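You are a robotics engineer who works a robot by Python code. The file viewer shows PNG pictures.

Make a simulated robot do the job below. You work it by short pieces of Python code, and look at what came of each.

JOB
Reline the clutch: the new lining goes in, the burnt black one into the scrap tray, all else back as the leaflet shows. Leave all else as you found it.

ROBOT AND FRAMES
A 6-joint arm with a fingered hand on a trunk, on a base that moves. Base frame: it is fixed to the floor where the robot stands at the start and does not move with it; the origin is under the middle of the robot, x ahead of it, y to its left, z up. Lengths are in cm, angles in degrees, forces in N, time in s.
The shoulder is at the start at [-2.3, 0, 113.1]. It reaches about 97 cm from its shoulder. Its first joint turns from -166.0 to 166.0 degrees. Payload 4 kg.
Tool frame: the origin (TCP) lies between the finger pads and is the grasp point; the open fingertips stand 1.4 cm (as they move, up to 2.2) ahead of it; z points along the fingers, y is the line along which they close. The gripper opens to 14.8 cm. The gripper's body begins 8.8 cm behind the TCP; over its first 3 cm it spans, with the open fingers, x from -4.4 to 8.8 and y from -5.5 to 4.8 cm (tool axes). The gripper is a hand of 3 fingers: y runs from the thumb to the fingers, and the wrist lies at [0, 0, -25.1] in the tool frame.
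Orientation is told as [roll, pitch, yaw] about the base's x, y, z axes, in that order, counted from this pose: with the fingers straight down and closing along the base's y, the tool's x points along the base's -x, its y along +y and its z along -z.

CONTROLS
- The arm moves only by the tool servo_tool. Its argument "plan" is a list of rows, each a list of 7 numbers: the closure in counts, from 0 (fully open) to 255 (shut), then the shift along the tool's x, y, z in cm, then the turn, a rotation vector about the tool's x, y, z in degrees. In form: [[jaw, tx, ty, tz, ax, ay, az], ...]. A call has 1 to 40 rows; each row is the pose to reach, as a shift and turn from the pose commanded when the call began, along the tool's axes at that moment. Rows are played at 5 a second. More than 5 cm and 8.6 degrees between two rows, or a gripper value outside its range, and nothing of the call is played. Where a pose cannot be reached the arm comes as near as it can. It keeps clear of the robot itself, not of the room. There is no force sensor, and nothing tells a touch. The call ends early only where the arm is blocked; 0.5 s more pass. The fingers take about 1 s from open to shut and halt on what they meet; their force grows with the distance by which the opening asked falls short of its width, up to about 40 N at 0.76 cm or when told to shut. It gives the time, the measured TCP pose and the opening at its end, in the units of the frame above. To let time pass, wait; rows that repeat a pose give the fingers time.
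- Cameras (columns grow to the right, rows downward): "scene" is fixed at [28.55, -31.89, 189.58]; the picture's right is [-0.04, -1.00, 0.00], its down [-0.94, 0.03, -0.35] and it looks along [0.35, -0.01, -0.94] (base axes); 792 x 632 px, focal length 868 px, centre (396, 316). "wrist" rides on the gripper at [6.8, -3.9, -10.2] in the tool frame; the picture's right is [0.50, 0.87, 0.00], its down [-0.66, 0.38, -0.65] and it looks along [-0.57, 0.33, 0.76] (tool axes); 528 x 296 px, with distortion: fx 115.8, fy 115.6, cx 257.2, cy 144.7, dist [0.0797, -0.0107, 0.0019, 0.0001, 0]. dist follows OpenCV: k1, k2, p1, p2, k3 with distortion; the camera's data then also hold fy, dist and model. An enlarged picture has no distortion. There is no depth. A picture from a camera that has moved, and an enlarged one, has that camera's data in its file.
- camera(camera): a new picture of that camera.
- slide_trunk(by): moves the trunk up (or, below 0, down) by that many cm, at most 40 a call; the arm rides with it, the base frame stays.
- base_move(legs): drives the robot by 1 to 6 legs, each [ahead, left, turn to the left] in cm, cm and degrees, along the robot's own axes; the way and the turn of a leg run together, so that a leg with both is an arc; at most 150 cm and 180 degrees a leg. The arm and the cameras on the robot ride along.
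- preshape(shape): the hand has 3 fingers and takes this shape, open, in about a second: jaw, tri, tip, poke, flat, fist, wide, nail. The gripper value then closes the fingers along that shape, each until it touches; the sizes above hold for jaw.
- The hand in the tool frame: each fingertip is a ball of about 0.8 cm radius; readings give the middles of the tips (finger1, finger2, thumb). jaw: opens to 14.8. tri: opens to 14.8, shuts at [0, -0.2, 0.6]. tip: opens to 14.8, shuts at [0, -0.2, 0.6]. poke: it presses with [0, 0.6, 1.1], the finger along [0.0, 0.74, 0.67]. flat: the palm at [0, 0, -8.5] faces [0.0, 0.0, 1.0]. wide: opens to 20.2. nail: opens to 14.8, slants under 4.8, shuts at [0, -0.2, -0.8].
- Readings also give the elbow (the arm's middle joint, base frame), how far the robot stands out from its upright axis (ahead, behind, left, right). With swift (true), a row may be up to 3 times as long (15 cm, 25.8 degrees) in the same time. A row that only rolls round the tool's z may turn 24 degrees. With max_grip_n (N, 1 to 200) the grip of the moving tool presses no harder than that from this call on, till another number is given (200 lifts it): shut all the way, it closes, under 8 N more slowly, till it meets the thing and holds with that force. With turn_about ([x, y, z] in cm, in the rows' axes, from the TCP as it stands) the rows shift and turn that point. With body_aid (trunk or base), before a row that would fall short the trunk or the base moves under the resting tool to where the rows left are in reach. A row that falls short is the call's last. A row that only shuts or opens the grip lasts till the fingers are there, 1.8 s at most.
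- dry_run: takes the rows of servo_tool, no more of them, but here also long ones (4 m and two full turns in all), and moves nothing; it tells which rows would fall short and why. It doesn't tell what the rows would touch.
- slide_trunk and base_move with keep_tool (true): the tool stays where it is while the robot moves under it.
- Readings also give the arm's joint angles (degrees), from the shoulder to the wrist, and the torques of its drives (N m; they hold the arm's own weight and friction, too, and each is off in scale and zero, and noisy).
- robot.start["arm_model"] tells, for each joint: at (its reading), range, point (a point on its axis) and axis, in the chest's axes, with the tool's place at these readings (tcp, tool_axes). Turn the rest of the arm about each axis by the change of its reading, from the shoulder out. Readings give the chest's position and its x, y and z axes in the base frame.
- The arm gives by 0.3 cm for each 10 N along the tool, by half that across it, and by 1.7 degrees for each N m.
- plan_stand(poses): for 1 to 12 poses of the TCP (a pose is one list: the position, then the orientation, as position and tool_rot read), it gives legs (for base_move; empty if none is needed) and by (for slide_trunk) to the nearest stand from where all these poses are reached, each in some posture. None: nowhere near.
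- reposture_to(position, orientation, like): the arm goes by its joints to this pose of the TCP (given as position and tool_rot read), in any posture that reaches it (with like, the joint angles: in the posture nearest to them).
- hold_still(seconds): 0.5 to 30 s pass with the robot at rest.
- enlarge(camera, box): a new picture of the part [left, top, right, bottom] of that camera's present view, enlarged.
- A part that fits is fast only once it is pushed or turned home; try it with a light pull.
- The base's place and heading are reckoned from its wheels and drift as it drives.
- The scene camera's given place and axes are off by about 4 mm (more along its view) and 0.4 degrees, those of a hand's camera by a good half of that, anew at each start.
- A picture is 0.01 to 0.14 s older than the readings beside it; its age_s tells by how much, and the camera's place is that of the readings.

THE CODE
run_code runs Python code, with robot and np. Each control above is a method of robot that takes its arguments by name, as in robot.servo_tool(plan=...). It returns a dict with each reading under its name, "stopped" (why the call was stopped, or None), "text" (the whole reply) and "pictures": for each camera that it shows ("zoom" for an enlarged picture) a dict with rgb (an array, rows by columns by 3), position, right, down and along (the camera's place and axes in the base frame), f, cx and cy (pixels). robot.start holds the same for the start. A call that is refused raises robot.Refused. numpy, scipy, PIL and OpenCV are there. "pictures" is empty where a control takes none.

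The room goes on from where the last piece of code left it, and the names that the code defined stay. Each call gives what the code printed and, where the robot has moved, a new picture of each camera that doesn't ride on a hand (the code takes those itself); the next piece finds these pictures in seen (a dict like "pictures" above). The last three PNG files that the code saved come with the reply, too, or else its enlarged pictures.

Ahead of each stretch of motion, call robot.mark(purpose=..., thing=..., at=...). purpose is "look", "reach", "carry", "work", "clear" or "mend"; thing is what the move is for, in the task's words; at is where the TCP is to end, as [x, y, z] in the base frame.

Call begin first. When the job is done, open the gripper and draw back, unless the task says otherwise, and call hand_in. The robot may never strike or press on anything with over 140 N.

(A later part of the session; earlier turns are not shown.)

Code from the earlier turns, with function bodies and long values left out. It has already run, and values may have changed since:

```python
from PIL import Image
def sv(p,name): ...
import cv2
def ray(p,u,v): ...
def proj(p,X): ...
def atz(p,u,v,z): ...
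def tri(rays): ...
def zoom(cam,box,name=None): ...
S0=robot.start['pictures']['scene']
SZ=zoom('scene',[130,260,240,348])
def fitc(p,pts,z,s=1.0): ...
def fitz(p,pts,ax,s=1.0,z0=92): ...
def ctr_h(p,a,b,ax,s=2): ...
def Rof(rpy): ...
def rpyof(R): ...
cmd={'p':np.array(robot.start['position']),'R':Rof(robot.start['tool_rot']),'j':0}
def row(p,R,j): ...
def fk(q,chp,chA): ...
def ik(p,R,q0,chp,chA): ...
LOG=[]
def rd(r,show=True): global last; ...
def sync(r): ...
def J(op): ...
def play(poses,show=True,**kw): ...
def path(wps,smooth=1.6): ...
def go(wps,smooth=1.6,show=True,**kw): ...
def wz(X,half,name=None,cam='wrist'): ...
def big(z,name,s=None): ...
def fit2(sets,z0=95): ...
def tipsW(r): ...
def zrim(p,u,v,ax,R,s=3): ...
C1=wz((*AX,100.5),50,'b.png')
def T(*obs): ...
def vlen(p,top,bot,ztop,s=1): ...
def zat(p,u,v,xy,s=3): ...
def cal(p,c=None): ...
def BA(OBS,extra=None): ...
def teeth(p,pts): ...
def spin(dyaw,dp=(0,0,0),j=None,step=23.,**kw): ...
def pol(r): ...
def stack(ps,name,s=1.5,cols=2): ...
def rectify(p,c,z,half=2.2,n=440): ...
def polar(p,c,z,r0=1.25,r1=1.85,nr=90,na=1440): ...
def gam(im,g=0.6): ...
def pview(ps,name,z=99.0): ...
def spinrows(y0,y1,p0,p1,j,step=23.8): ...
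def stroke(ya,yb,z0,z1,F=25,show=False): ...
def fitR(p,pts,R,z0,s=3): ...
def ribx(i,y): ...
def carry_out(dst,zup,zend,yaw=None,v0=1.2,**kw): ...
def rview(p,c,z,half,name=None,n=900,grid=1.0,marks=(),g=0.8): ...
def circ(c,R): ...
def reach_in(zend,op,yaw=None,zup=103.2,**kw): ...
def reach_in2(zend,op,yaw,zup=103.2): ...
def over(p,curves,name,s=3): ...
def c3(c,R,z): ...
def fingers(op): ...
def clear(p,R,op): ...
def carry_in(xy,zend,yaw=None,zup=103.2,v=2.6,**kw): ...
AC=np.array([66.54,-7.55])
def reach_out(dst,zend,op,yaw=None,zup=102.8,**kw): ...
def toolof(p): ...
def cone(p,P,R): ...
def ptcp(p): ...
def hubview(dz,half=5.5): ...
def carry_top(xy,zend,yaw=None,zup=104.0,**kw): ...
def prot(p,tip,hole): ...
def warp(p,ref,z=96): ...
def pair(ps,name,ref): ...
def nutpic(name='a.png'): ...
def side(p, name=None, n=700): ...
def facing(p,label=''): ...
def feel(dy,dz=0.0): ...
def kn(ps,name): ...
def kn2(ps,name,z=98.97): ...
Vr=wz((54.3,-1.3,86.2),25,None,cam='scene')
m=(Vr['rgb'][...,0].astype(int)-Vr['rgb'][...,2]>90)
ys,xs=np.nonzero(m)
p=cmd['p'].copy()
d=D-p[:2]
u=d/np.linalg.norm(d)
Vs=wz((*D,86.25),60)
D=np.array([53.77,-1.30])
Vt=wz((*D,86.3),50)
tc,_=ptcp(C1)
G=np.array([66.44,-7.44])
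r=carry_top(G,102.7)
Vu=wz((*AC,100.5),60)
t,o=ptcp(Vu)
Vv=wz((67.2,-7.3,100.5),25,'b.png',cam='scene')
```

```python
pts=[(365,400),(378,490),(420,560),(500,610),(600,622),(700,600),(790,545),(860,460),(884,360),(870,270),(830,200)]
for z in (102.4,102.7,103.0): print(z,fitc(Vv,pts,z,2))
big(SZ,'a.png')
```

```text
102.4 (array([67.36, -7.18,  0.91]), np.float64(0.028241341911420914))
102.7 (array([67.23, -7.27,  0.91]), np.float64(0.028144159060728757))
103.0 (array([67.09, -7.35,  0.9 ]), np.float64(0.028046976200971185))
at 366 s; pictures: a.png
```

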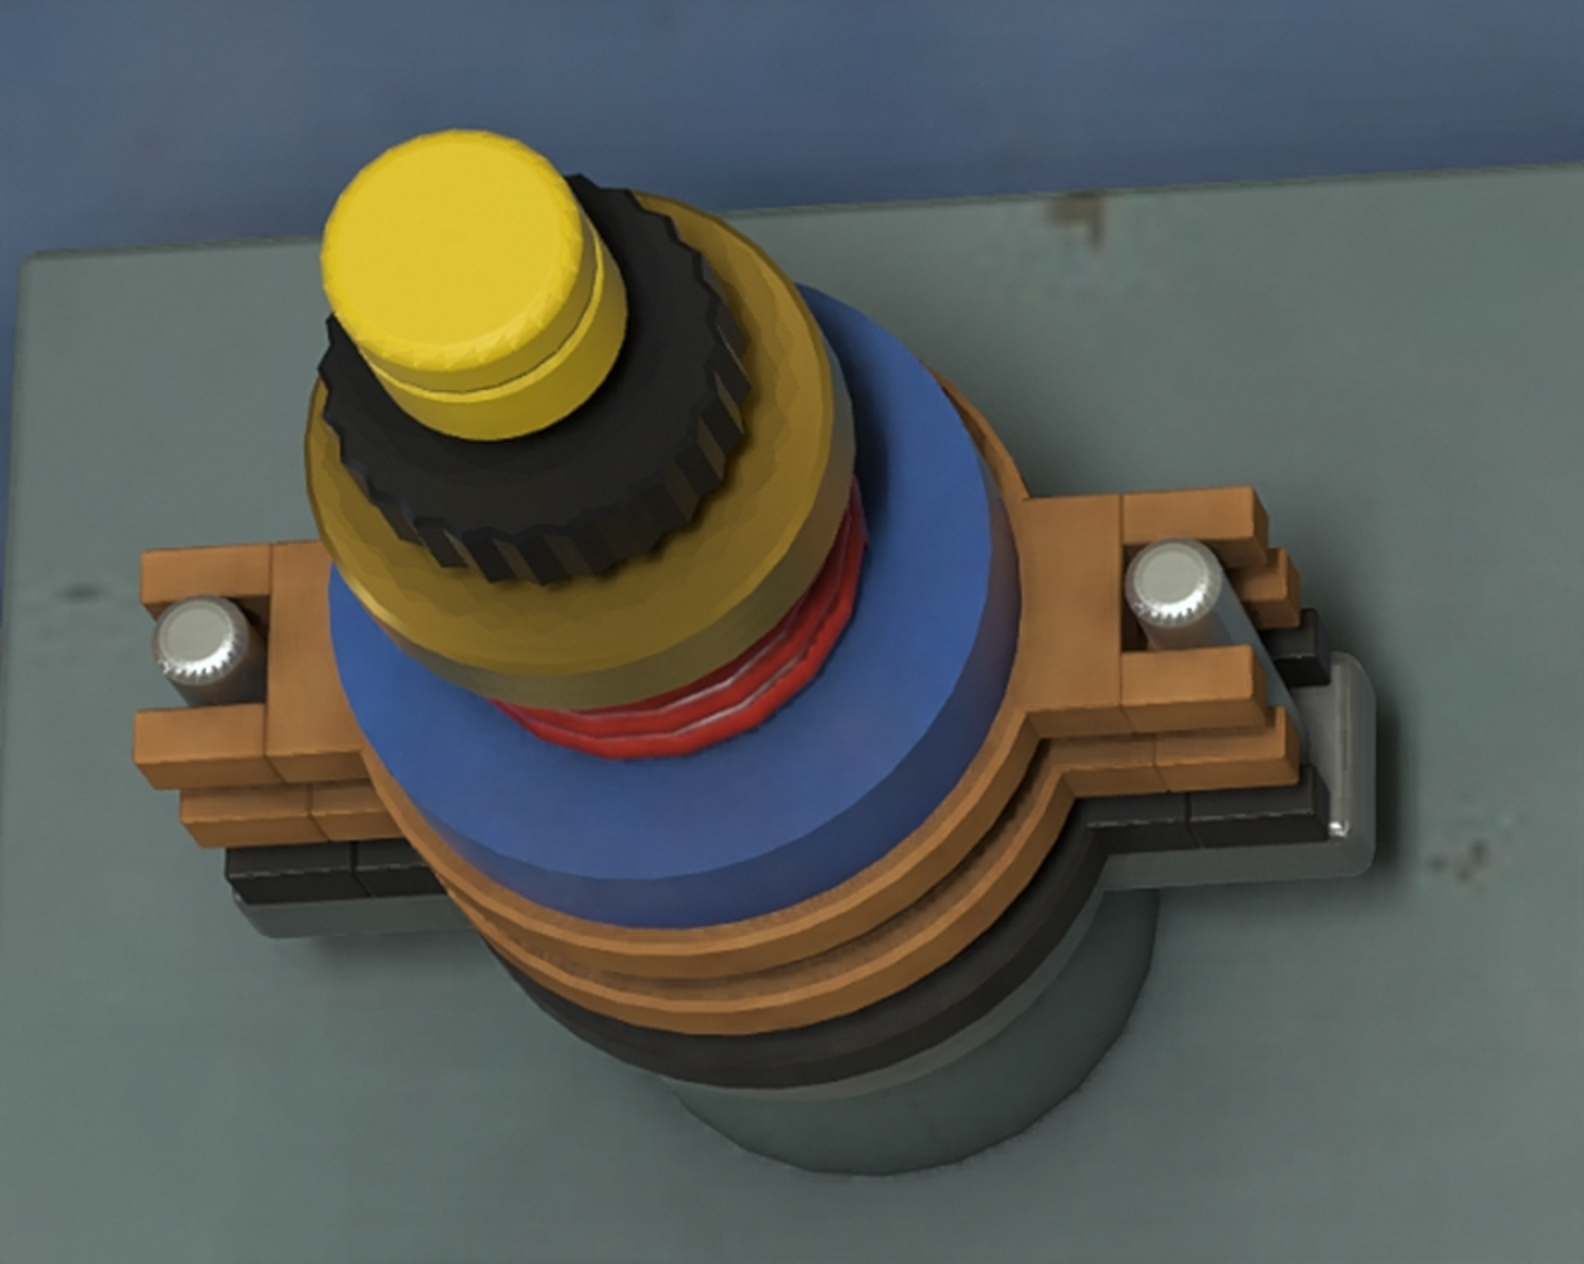

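```python
pts0=[(331,262),(345,305),(385,338),(440,349),(500,335),(550,295),(571,240),(555,180),(510,143),(455,132),(400,146),(352,190)]
print('orig top',fitz(SZ,pts0,np.array([67.19,-7.32]),2,101),'now',fitz(Vv,pts,np.array([67.18,-7.32]),2,102.7))
robot.mark(purpose="work", thing="yellow cap", at=[*G,100.9])
r=go([((*G,101.9),None,None,0.4)]);print(pol(r))
if abs(r['position'][2]-101.85)<0.25:
    r=go([((*G,100.85),None,None,0.35)]);print(pol(r))
Vw=wz((67.2,-7.3,100.5),25,'b.png',cam='scene');pair([SZ,Vw],'c.png',Vv)
Vx=wz((*AC,100.5),50,'a.png');print(ptcp(Vx))
```

```text
orig top (array([101.24,   0.91]), np.float64(0.026596736561342205)) now (array([102.83,   0.91]), np.float64(0.03828883170473785))
t 367.9 pos [66.34, -7.38, 101.75] rot [0.0, -0.2, -88.0] open 1.64 stop None | err [-0.1   0.06 -0.15]
   tips [[1.19, 0.7, 0.42], [-1.29, 0.69, 0.44], [0.02, -1.33, 0.46]] q [-9.2, 18.4, 0.0, 102.4, -1.6, 52.0, 8.3] tq [0.73, -15.03, -0.04, -6.26, -0.03, -0.28, 0.01]
[1.38 0.47 0.42 1.46 1.86 0.44 1.33 0.86 0.46]
t 369.1 pos [66.4, -7.42, 100.87] rot [0.0, -0.2, -88.0] open 1.66 stop None | err [-0.04  0.02  0.02]
   tips [[1.32, 0.77, 0.46], [-1.23, 0.76, 0.45], [0.02, -1.33, 0.46]] q [-9.3, 19.2, 0.0, 102.8, -1.7, 50.9, 8.4] tq [0.7, -12.11, 0.49, -5.09, -0.24, -1.35, -0.06]
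[ 1.53  0.26  0.46  1.45 -1.71  0.45  1.33  0.86  0.46]
(array([ 66.26,  -7.53, 100.85]), array([  0.08,  -0.37, -87.98]))
at 369 s; pictures: scene, b.png, c.png, a.png
```

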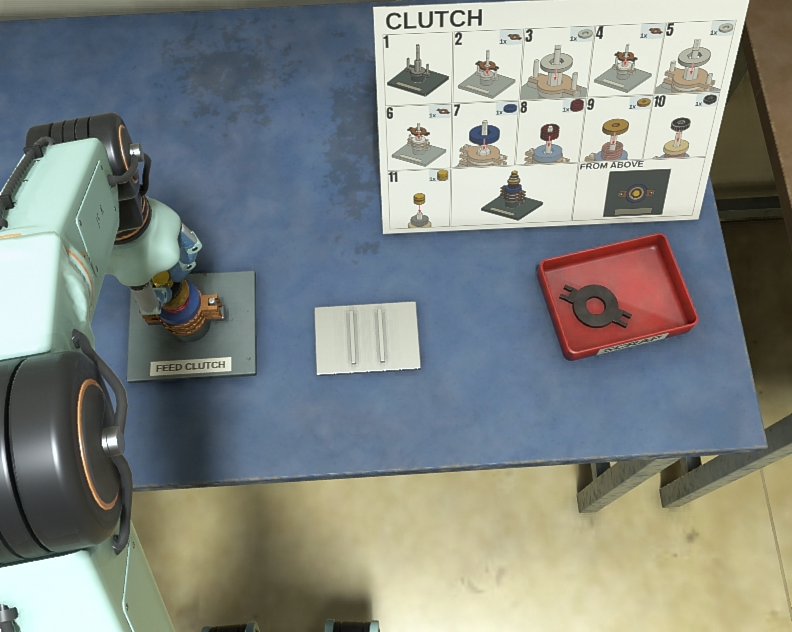

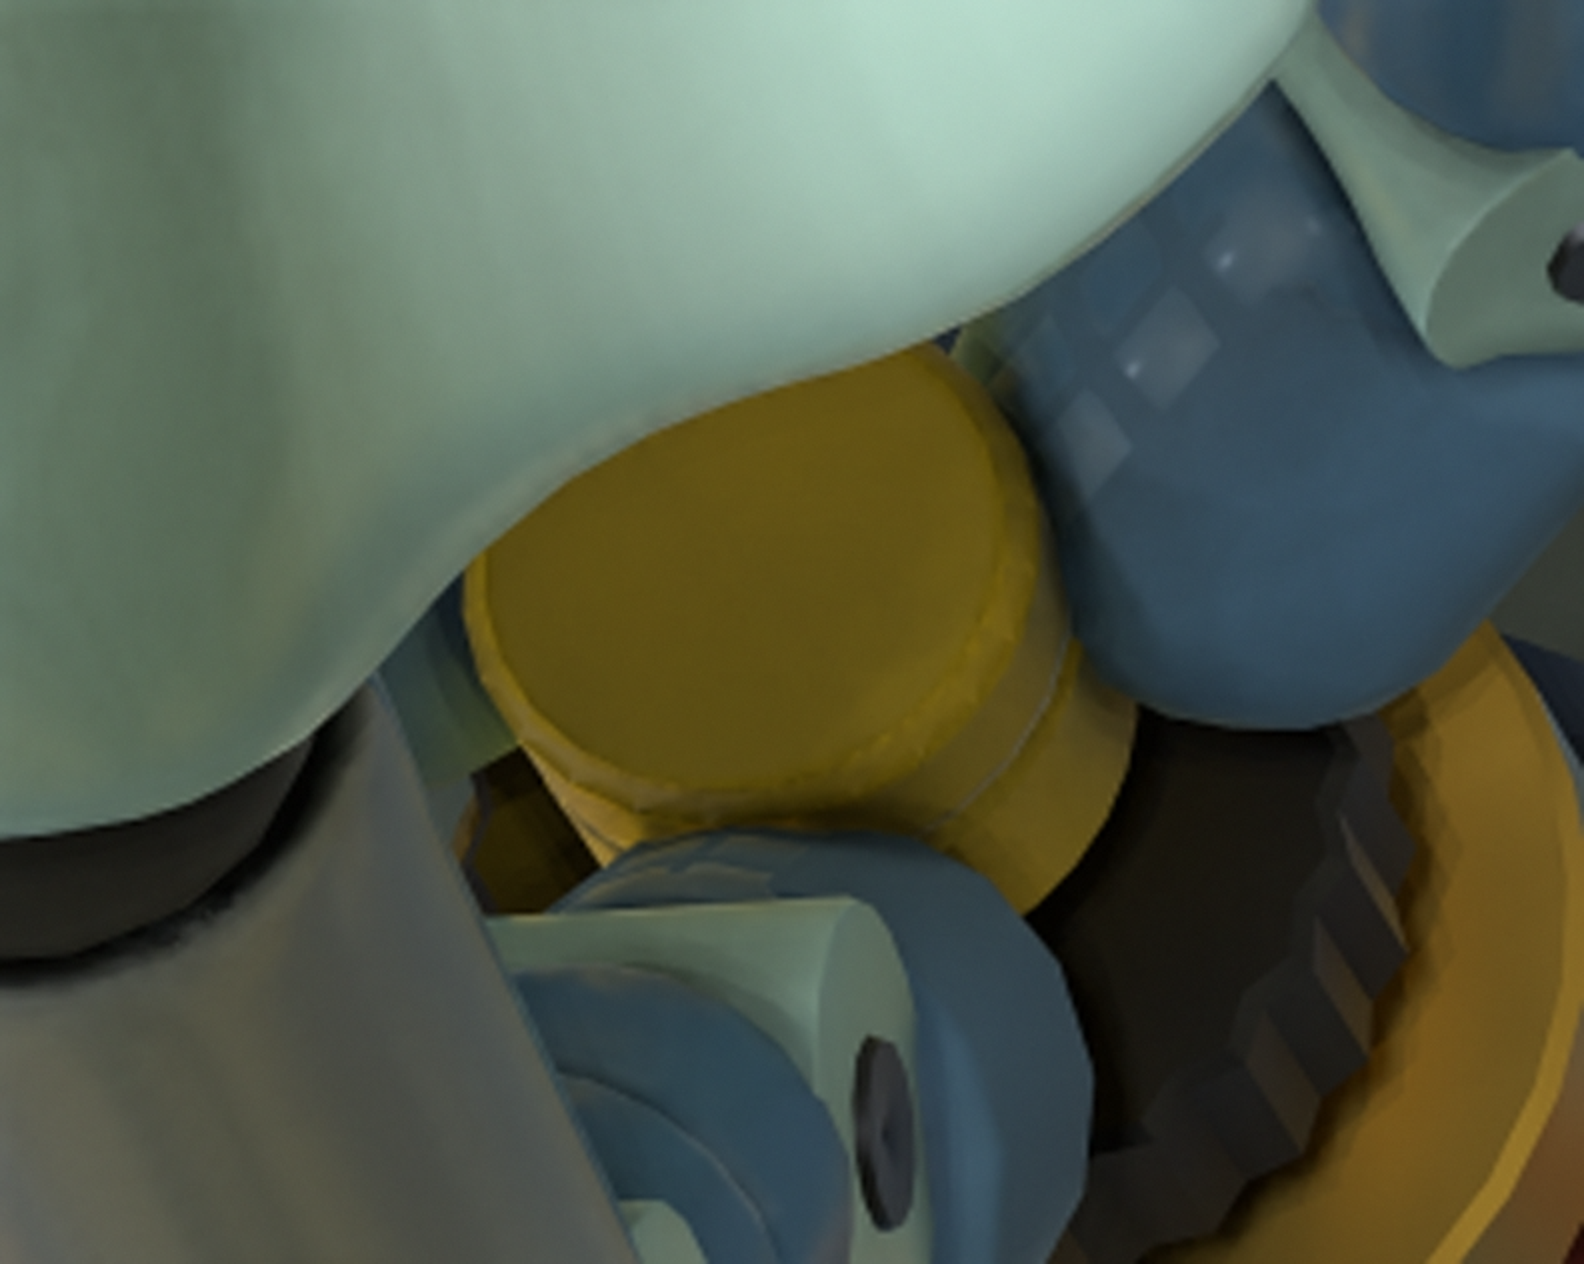

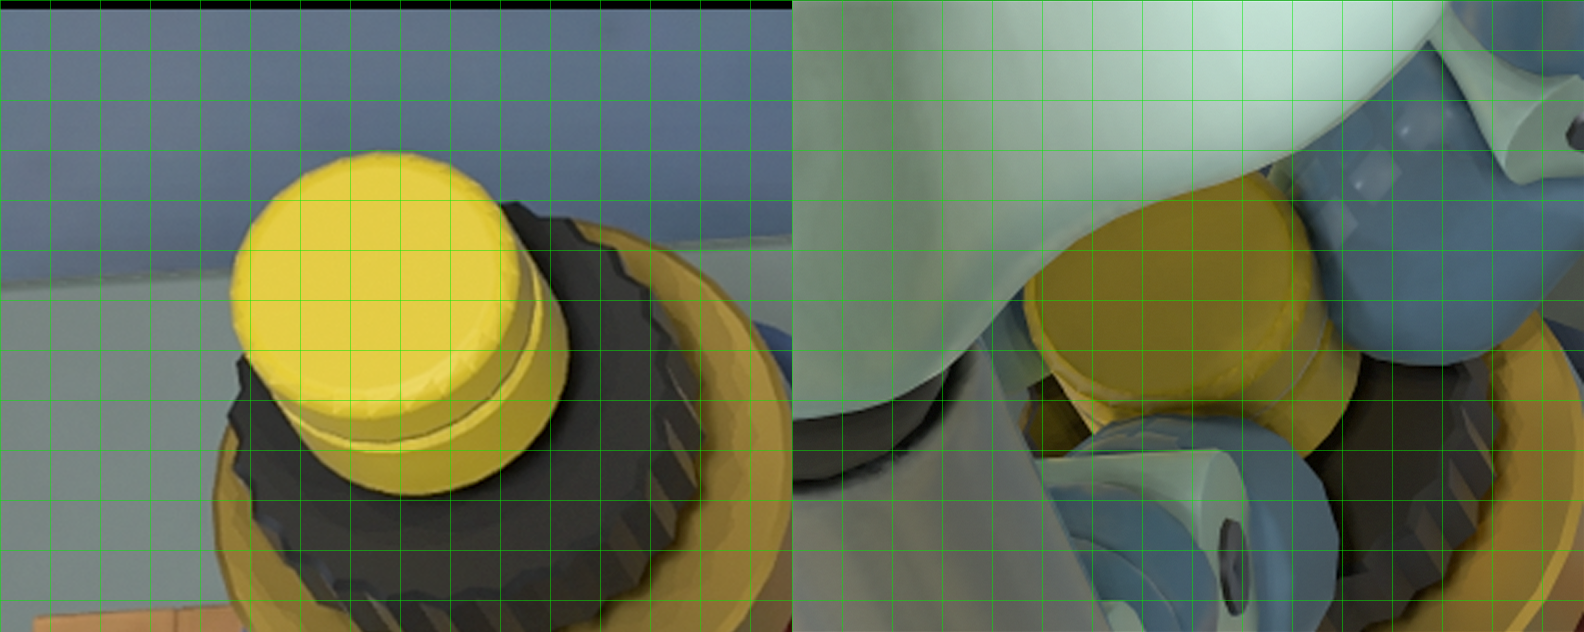

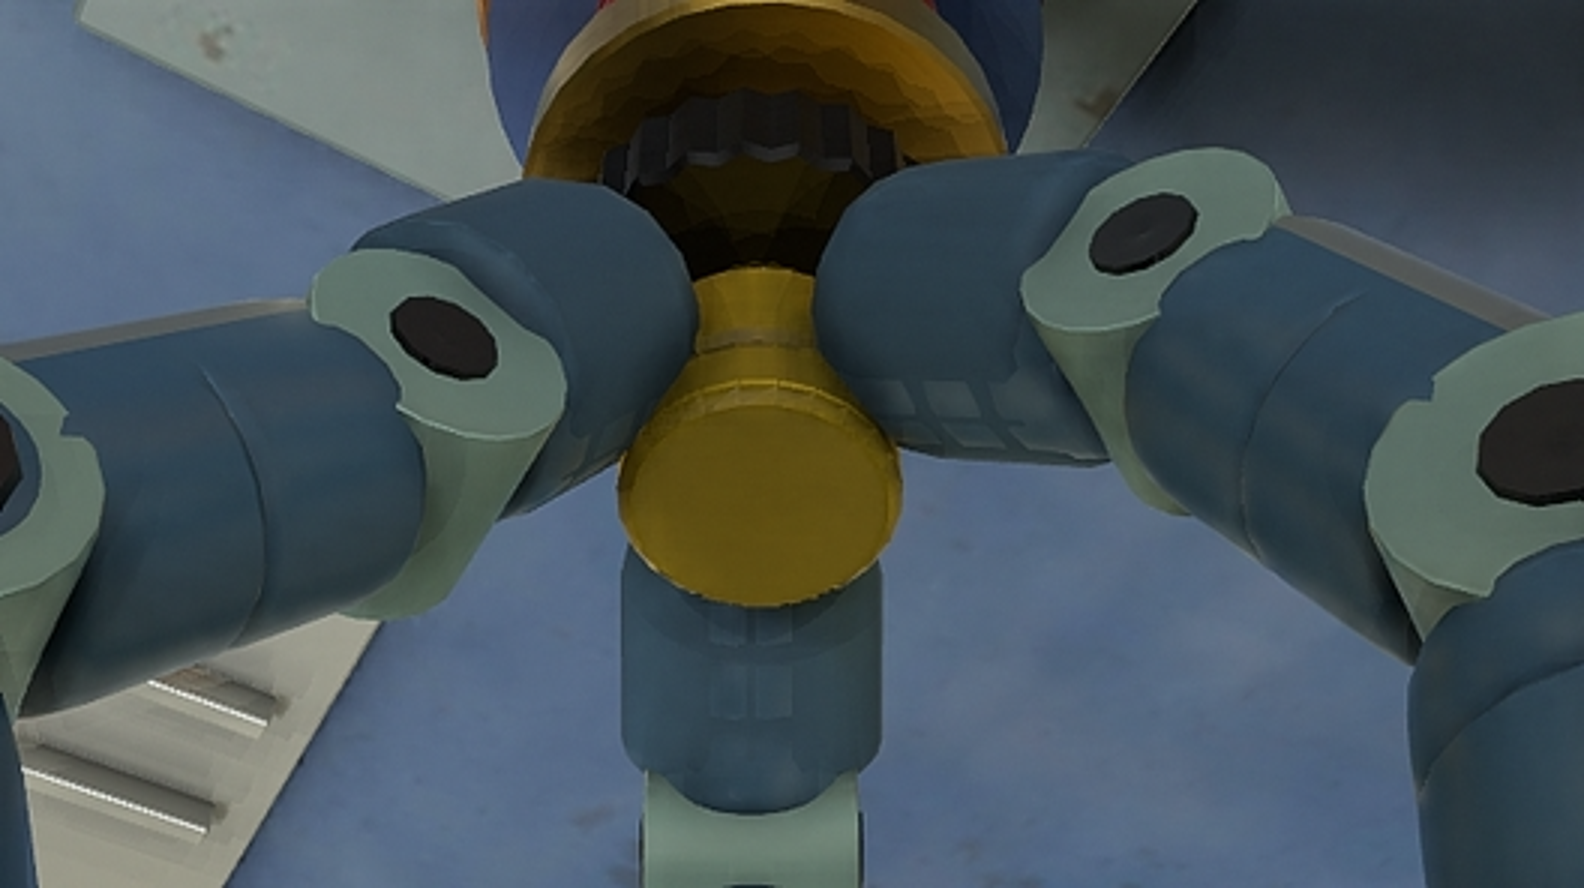

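```python
for l in LOG:
    if l['t']<22: print(l['t'],l['position'],l['opening'],l['joint torques'])
```

```text
4.1 [59.92, -19.87, 107.21] 10.3 [1.03, -11.66, 0.44, -6.08, 0.0, 0.13, -0.03]
5.8 [66.44, -7.13, 105.14] 5.83 [-0.43, -15.99, 0.25, -6.17, 0.15, 0.03, -0.08]
7.1 [66.59, -7.41, 100.97] 3.65 [0.24, -16.52, 0.21, -6.16, 0.02, 0.01, -0.08]
8.4 [66.55, -7.4, 100.92] 1.49 [0.22, -17.19, 0.35, -7.29, -0.02, -0.21, 0.01]
9.5 [66.51, -7.45, 101.85] 1.58 [0.62, -15.6, -0.14, -6.05, 0.04, 0.06, -0.06]
12.6 [53.61, -1.17, 86.51] 1.52 [-0.06, -14.74, -0.16, -3.42, 0.1, 0.02, -0.09]
13.4 [53.62, -1.18, 86.47] 1.52 [-0.73, -13.25, -0.06, -2.28, -0.01, -0.09, -0.01]
14.7 [53.58, -1.09, 86.33] 3.62 [-0.72, -14.6, -0.31, -2.8, 0.06, -0.01, -0.11]
18.4 [66.52, -7.45, 102.47] 4.87 [-0.5, -15.92, 0.07, -6.14, 0.09, 0.04, -0.08]
19.5 [66.56, -7.42, 99.0] 4.87 [0.15, -17.46, 0.09, -5.75, 0.06, 0.06, -0.1]
20.8 [66.63, -7.31, 99.13] 2.54 [0.87, -15.23, -0.03, -4.7, -0.01, 0.3, -0.08]
at 369 s; pictures: none, as the robot has not moved
```

```python
r=play([(np.r_[G,100.7],cmd['R'],255),(np.r_[G,100.52],cmd['R'],255)],max_grip_n=24);print(pol(r))
Vy=wz((67.2,-7.3,100.5),25,None,cam='scene')
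r=play([(np.r_[G,100.95],cmd['R'],255),(np.r_[G,101.15],cmd['R'],255)]);print(pol(r))
Vz=wz((67.2,-7.3,100.5),25,None,cam='scene')
def multi(ps,name,ref,box=(200,130,640,520),s=1.2):
    ims=[]
    for p in ps:
        im=np.ascontiguousarray(gam(warp(p,ref),0.7))
        im[::50,:]=im[::50,:]//2+np.array([0,120,0],np.uint8);im[:,::50]=im[:,::50]//2+np.array([0,120,0],np.uint8)
        ims.append(cv2.resize(im[box[1]:box[3],box[0]:box[2]],None,fx=s,fy=s))
    Image.fromarray(np.hstack(ims)).save(name)
multi([Vw,Vy,Vz],'a.png',Vv)
```

```text
t 369.7 pos [66.35, -7.34, 100.96] rot [0.2, -0.1, -88.0] open 1.7 stop None | err [-0.09  0.1   0.44]
   tips [[1.25, 0.71, 0.32], [-1.33, 0.85, 0.43], [-0.02, -1.28, 0.5]] q [-9.3, 19.2, 0.0, 103.0, -1.7, 50.6, 8.5] tq [0.22, -8.95, -0.33, -2.71, -0.15, -0.8, -0.03]
[ 1.44 -0.4   0.32  1.58 -2.58  0.43  1.28 -0.9   0.5 ]
t 370.4 pos [66.26, -7.43, 100.99] rot [-0.2, -0.3, -88.0] open 1.7 stop None | err [-0.18  0.01 -0.16]
   tips [[1.25, 0.71, 0.32], [-1.36, 0.71, 0.45], [-0.08, -1.34, 0.49]] q [-9.3, 19.1, 0.0, 102.8, -1.7, 51.0, 8.4] tq [1.16, -15.53, 0.28, -7.66, -0.09, -0.94, -0.06]
[ 1.44 -0.4   0.32  1.53  2.43  0.45  1.34 -3.42  0.49]
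at 370 s; pictures: scene, a.png
```

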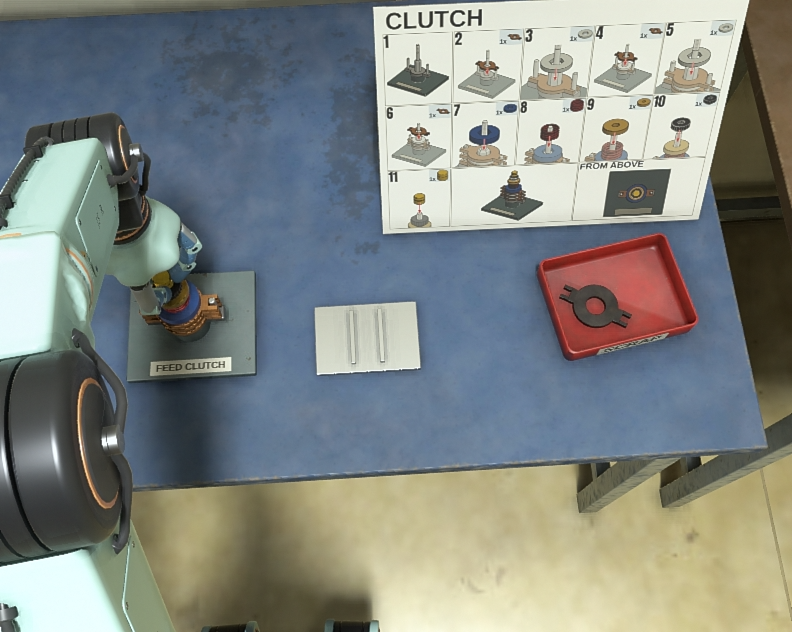

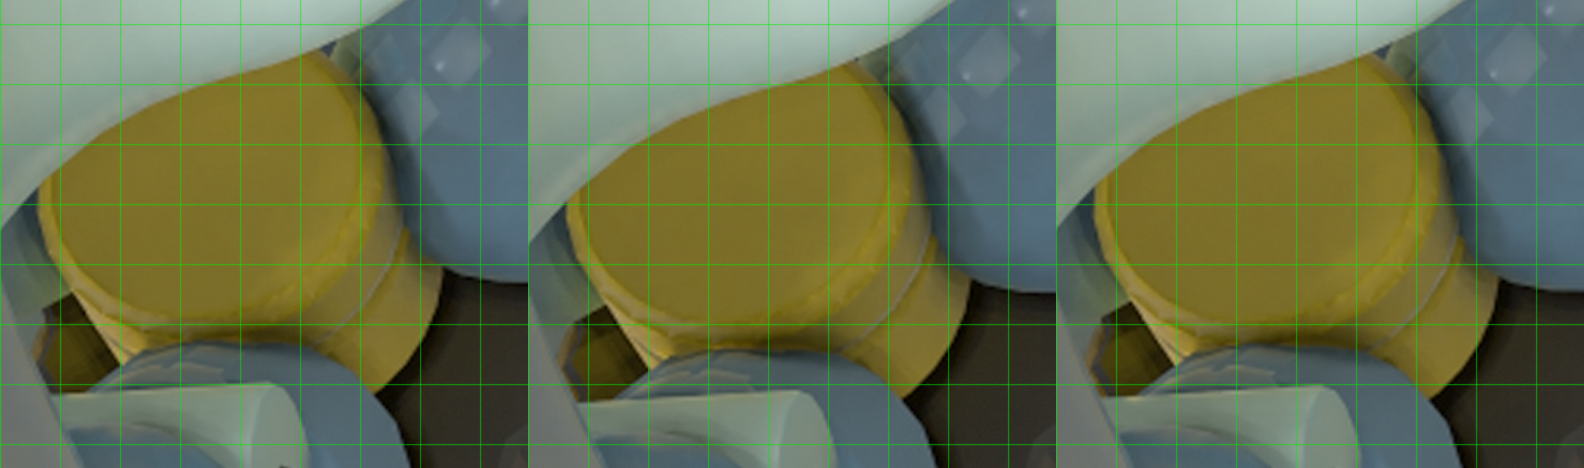

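```python
r=play([(np.r_[G,101.33],cmd['R'],255)]);print(pol(r))
Wp=wz((67.2,-7.3,100.5),25,None,cam='scene')
multi([Vy,Vz,Wp],'a.png',Vv)
```

```text
t 370.8 pos [66.26, -7.43, 101.02] rot [-0.3, -0.3, -88.0] open 1.7 stop None | err [-0.18  0.01 -0.31]
   tips [[1.25, 0.71, 0.32], [-1.36, 0.71, 0.45], [-0.08, -1.34, 0.49]] q [-9.3, 19.1, 0.0, 102.7, -1.7, 51.2, 8.4] tq [0.68, -18.53, 0.18, -8.89, -0.15, -1.01, -0.11]
[ 1.44 -0.4   0.32  1.53  2.43  0.45  1.34 -3.42  0.49]
at 371 s; pictures: scene, a.png
```

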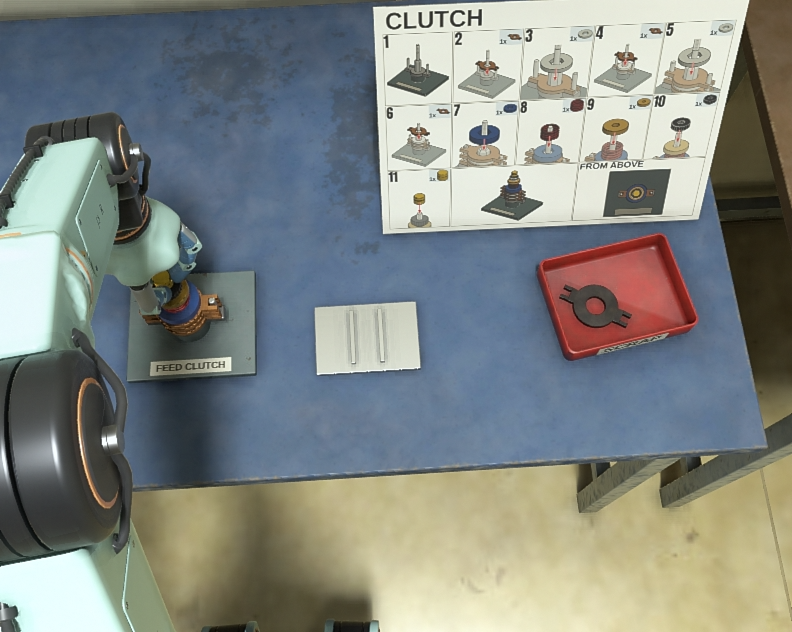

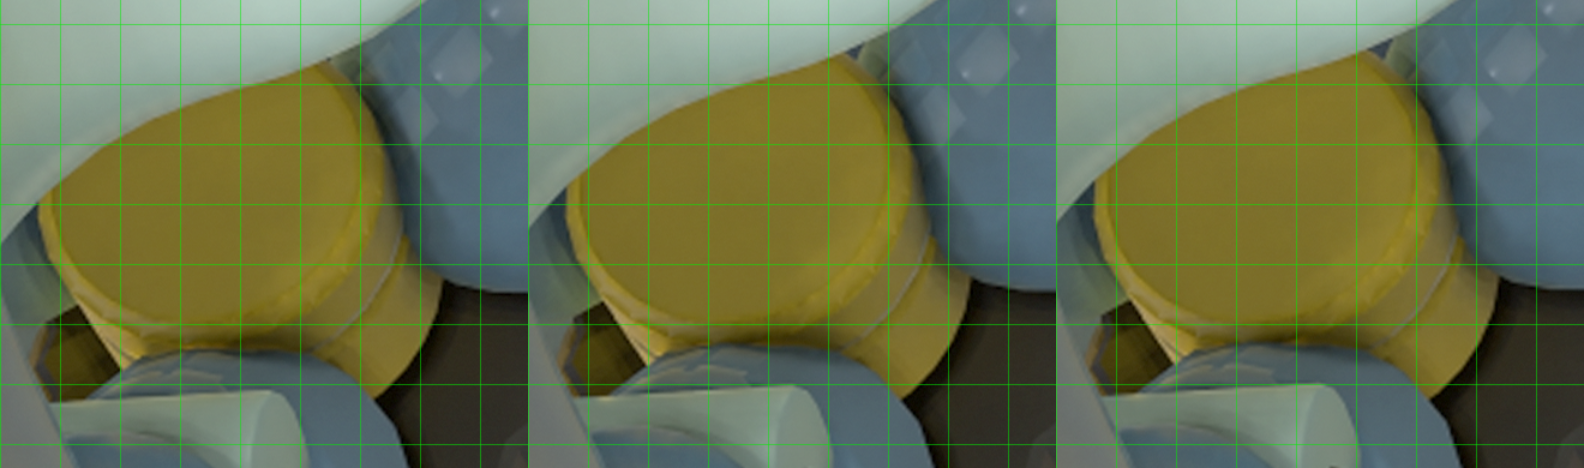

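```python
robot.mark(purpose="clear", thing="yellow cap", at=[56,10,112])
r=play([(np.r_[G,101.05],cmd['R'],255),(np.r_[G,101.05],cmd['R'],J(4.5)),(np.r_[G,101.05],cmd['R'],J(4.8))],show=False)
r=go([((*G,105.5),None,J(7),2.4),((63,-2,109),-75,J(11),3.8),((56,10,112),-50,0,3.8)])
Fa=wz((67.2,-7.3,95),55,None,cam='scene');pair([SZ,Fa],'a.png',SZ)
Fs=robot.camera(camera='scene')['pictures']['scene']
Image.fromarray(np.hstack([S0['rgb'],Fs['rgb']])).save('b.png')
Fl=zoom('scene',[372,0,752,303]);big(Fl,'c.png')
```

```text
t 375.4 pos [56.09, 10.03, 111.96] rot [0.0, -0.5, -50.1] open 14.68 stop None | err [ 0.09  0.03 -0.04]
   tips [[7.1, 4.1, 0.64], [-7.08, 4.11, 0.62], [-0.03, -8.14, 0.61]] q [-35.8, 8.2, 0.0, 101.2, -5.3, 64.8, -1.9] tq [-0.25, -12.65, -0.16, -6.77, 0.15, 0.11, -0.03]
at 375 s; pictures: scene, a.png, b.png, c.png
```

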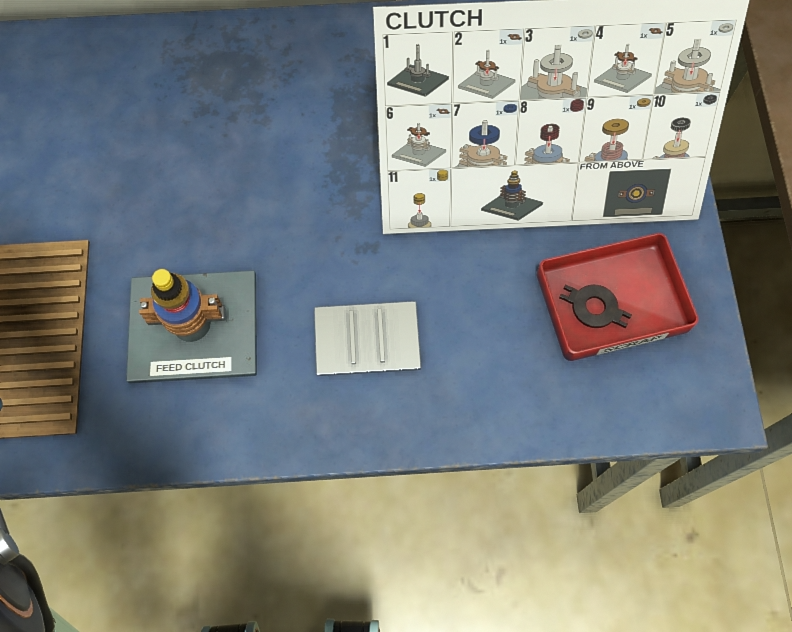

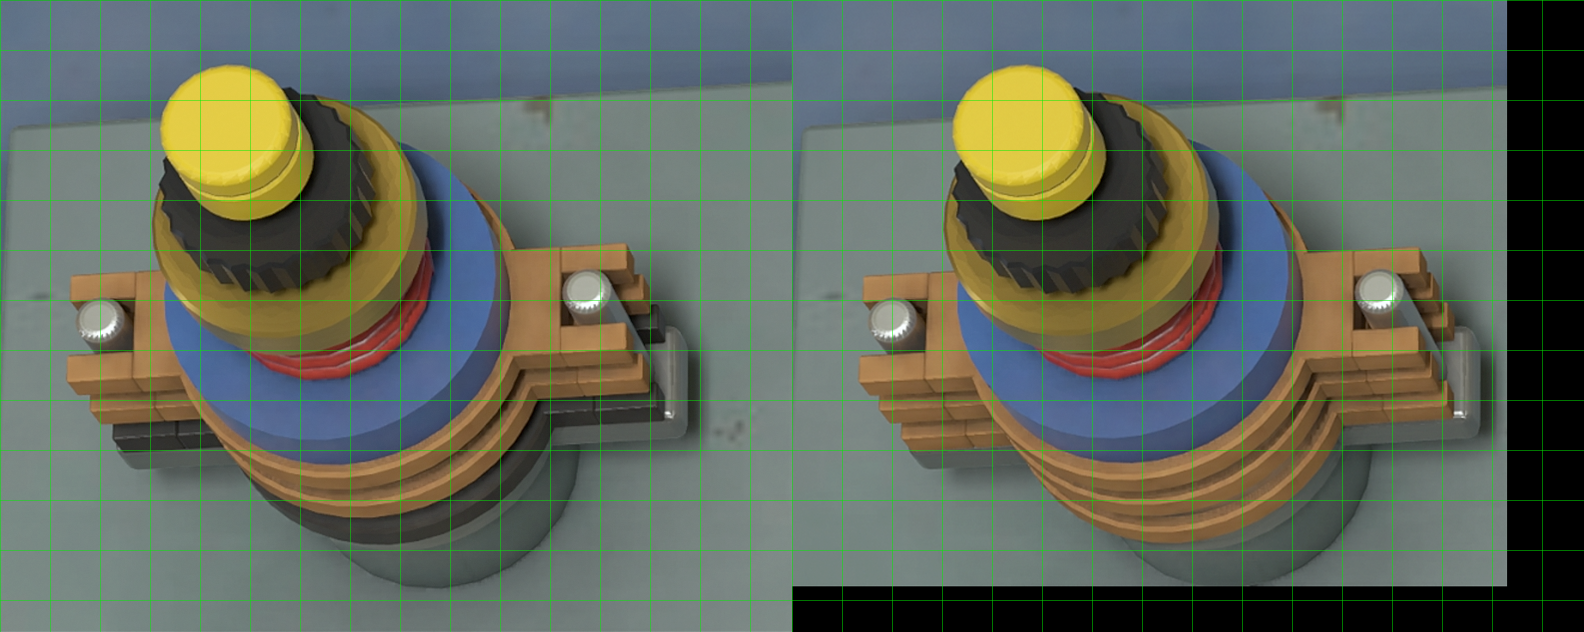

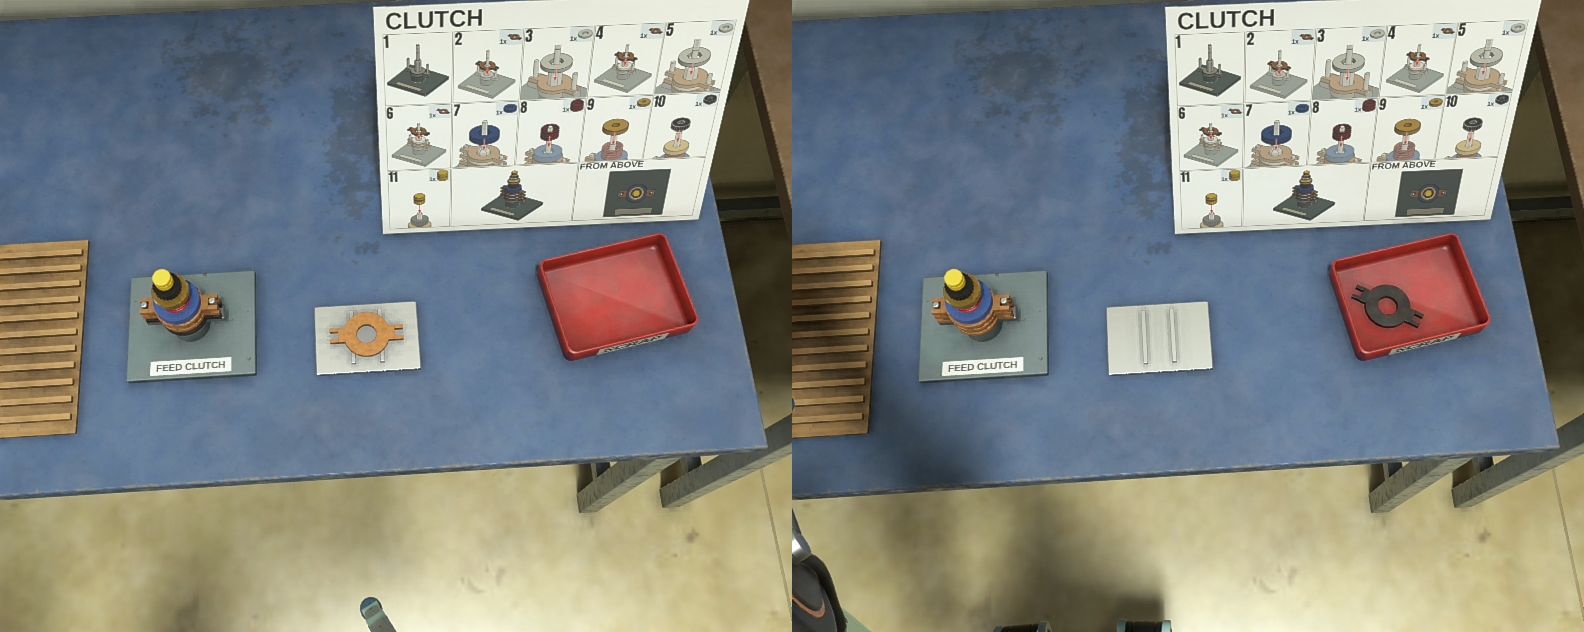

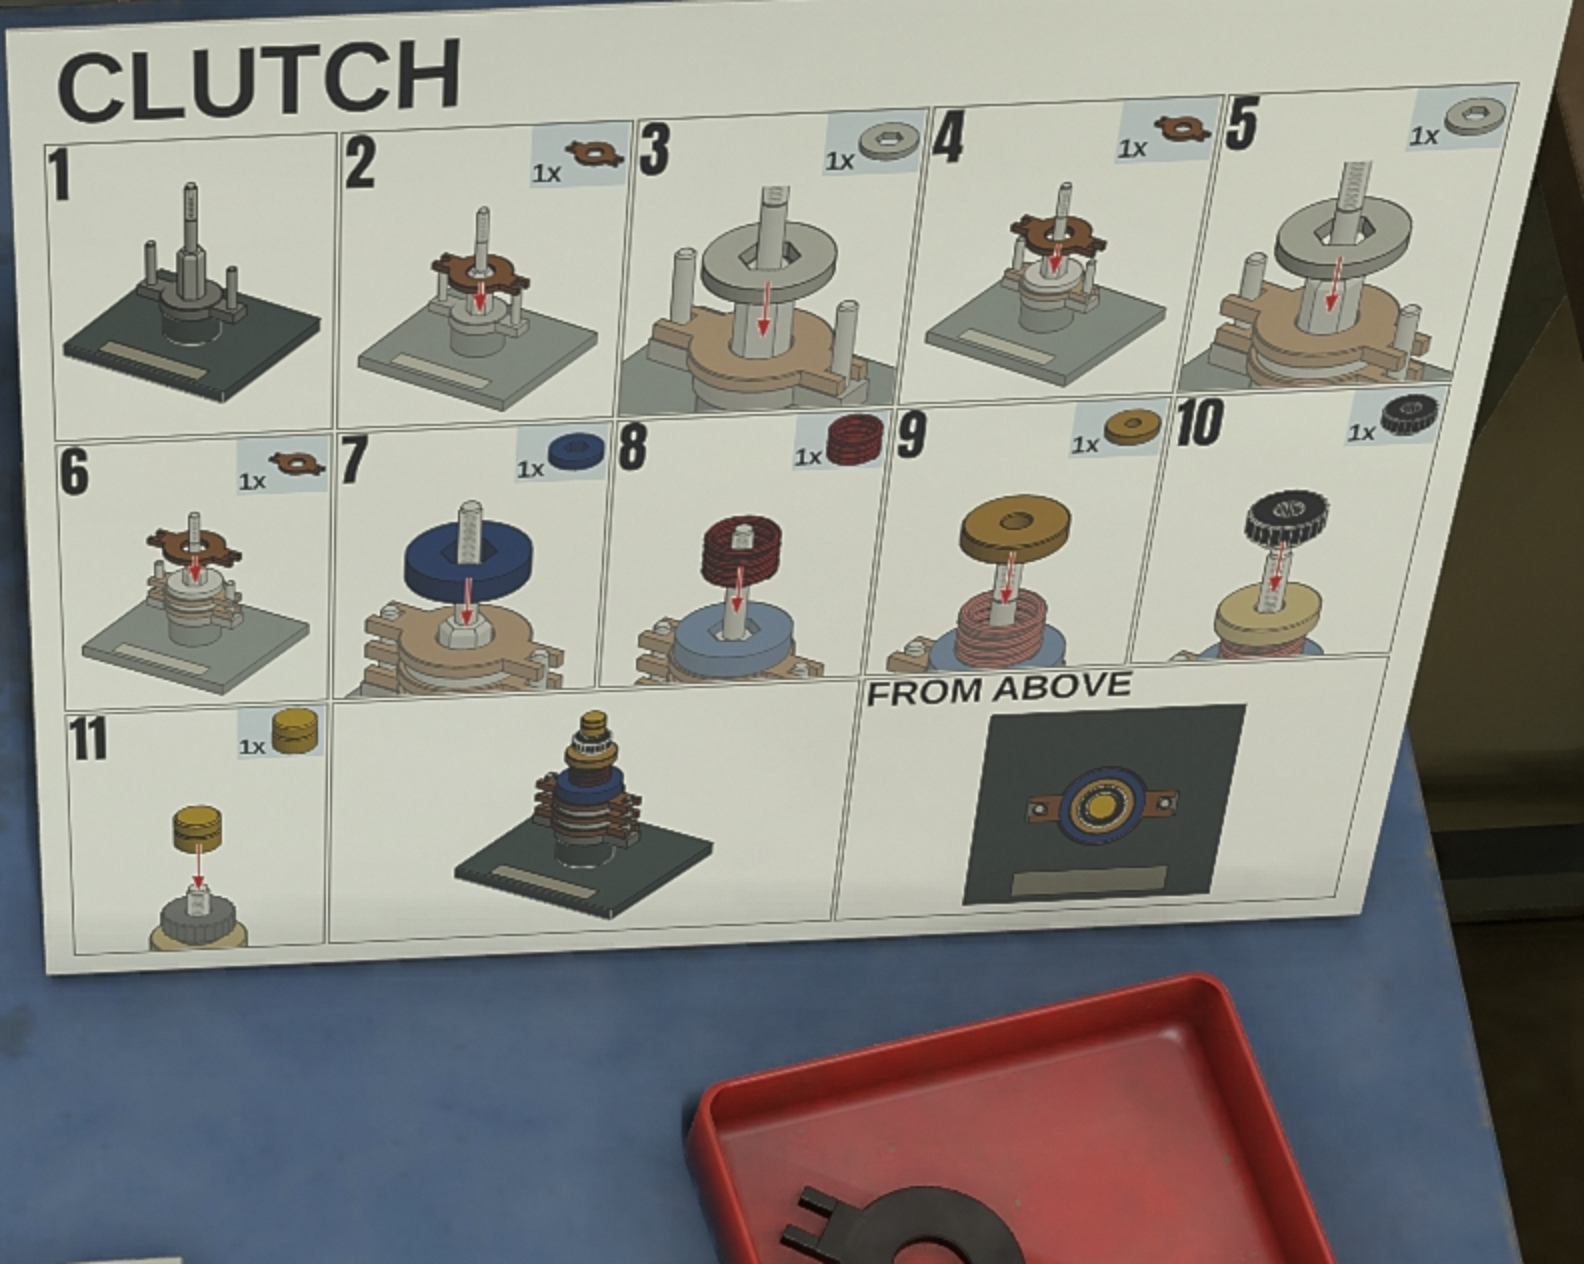

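Request:
hand_in()

```text
Handed in.
```

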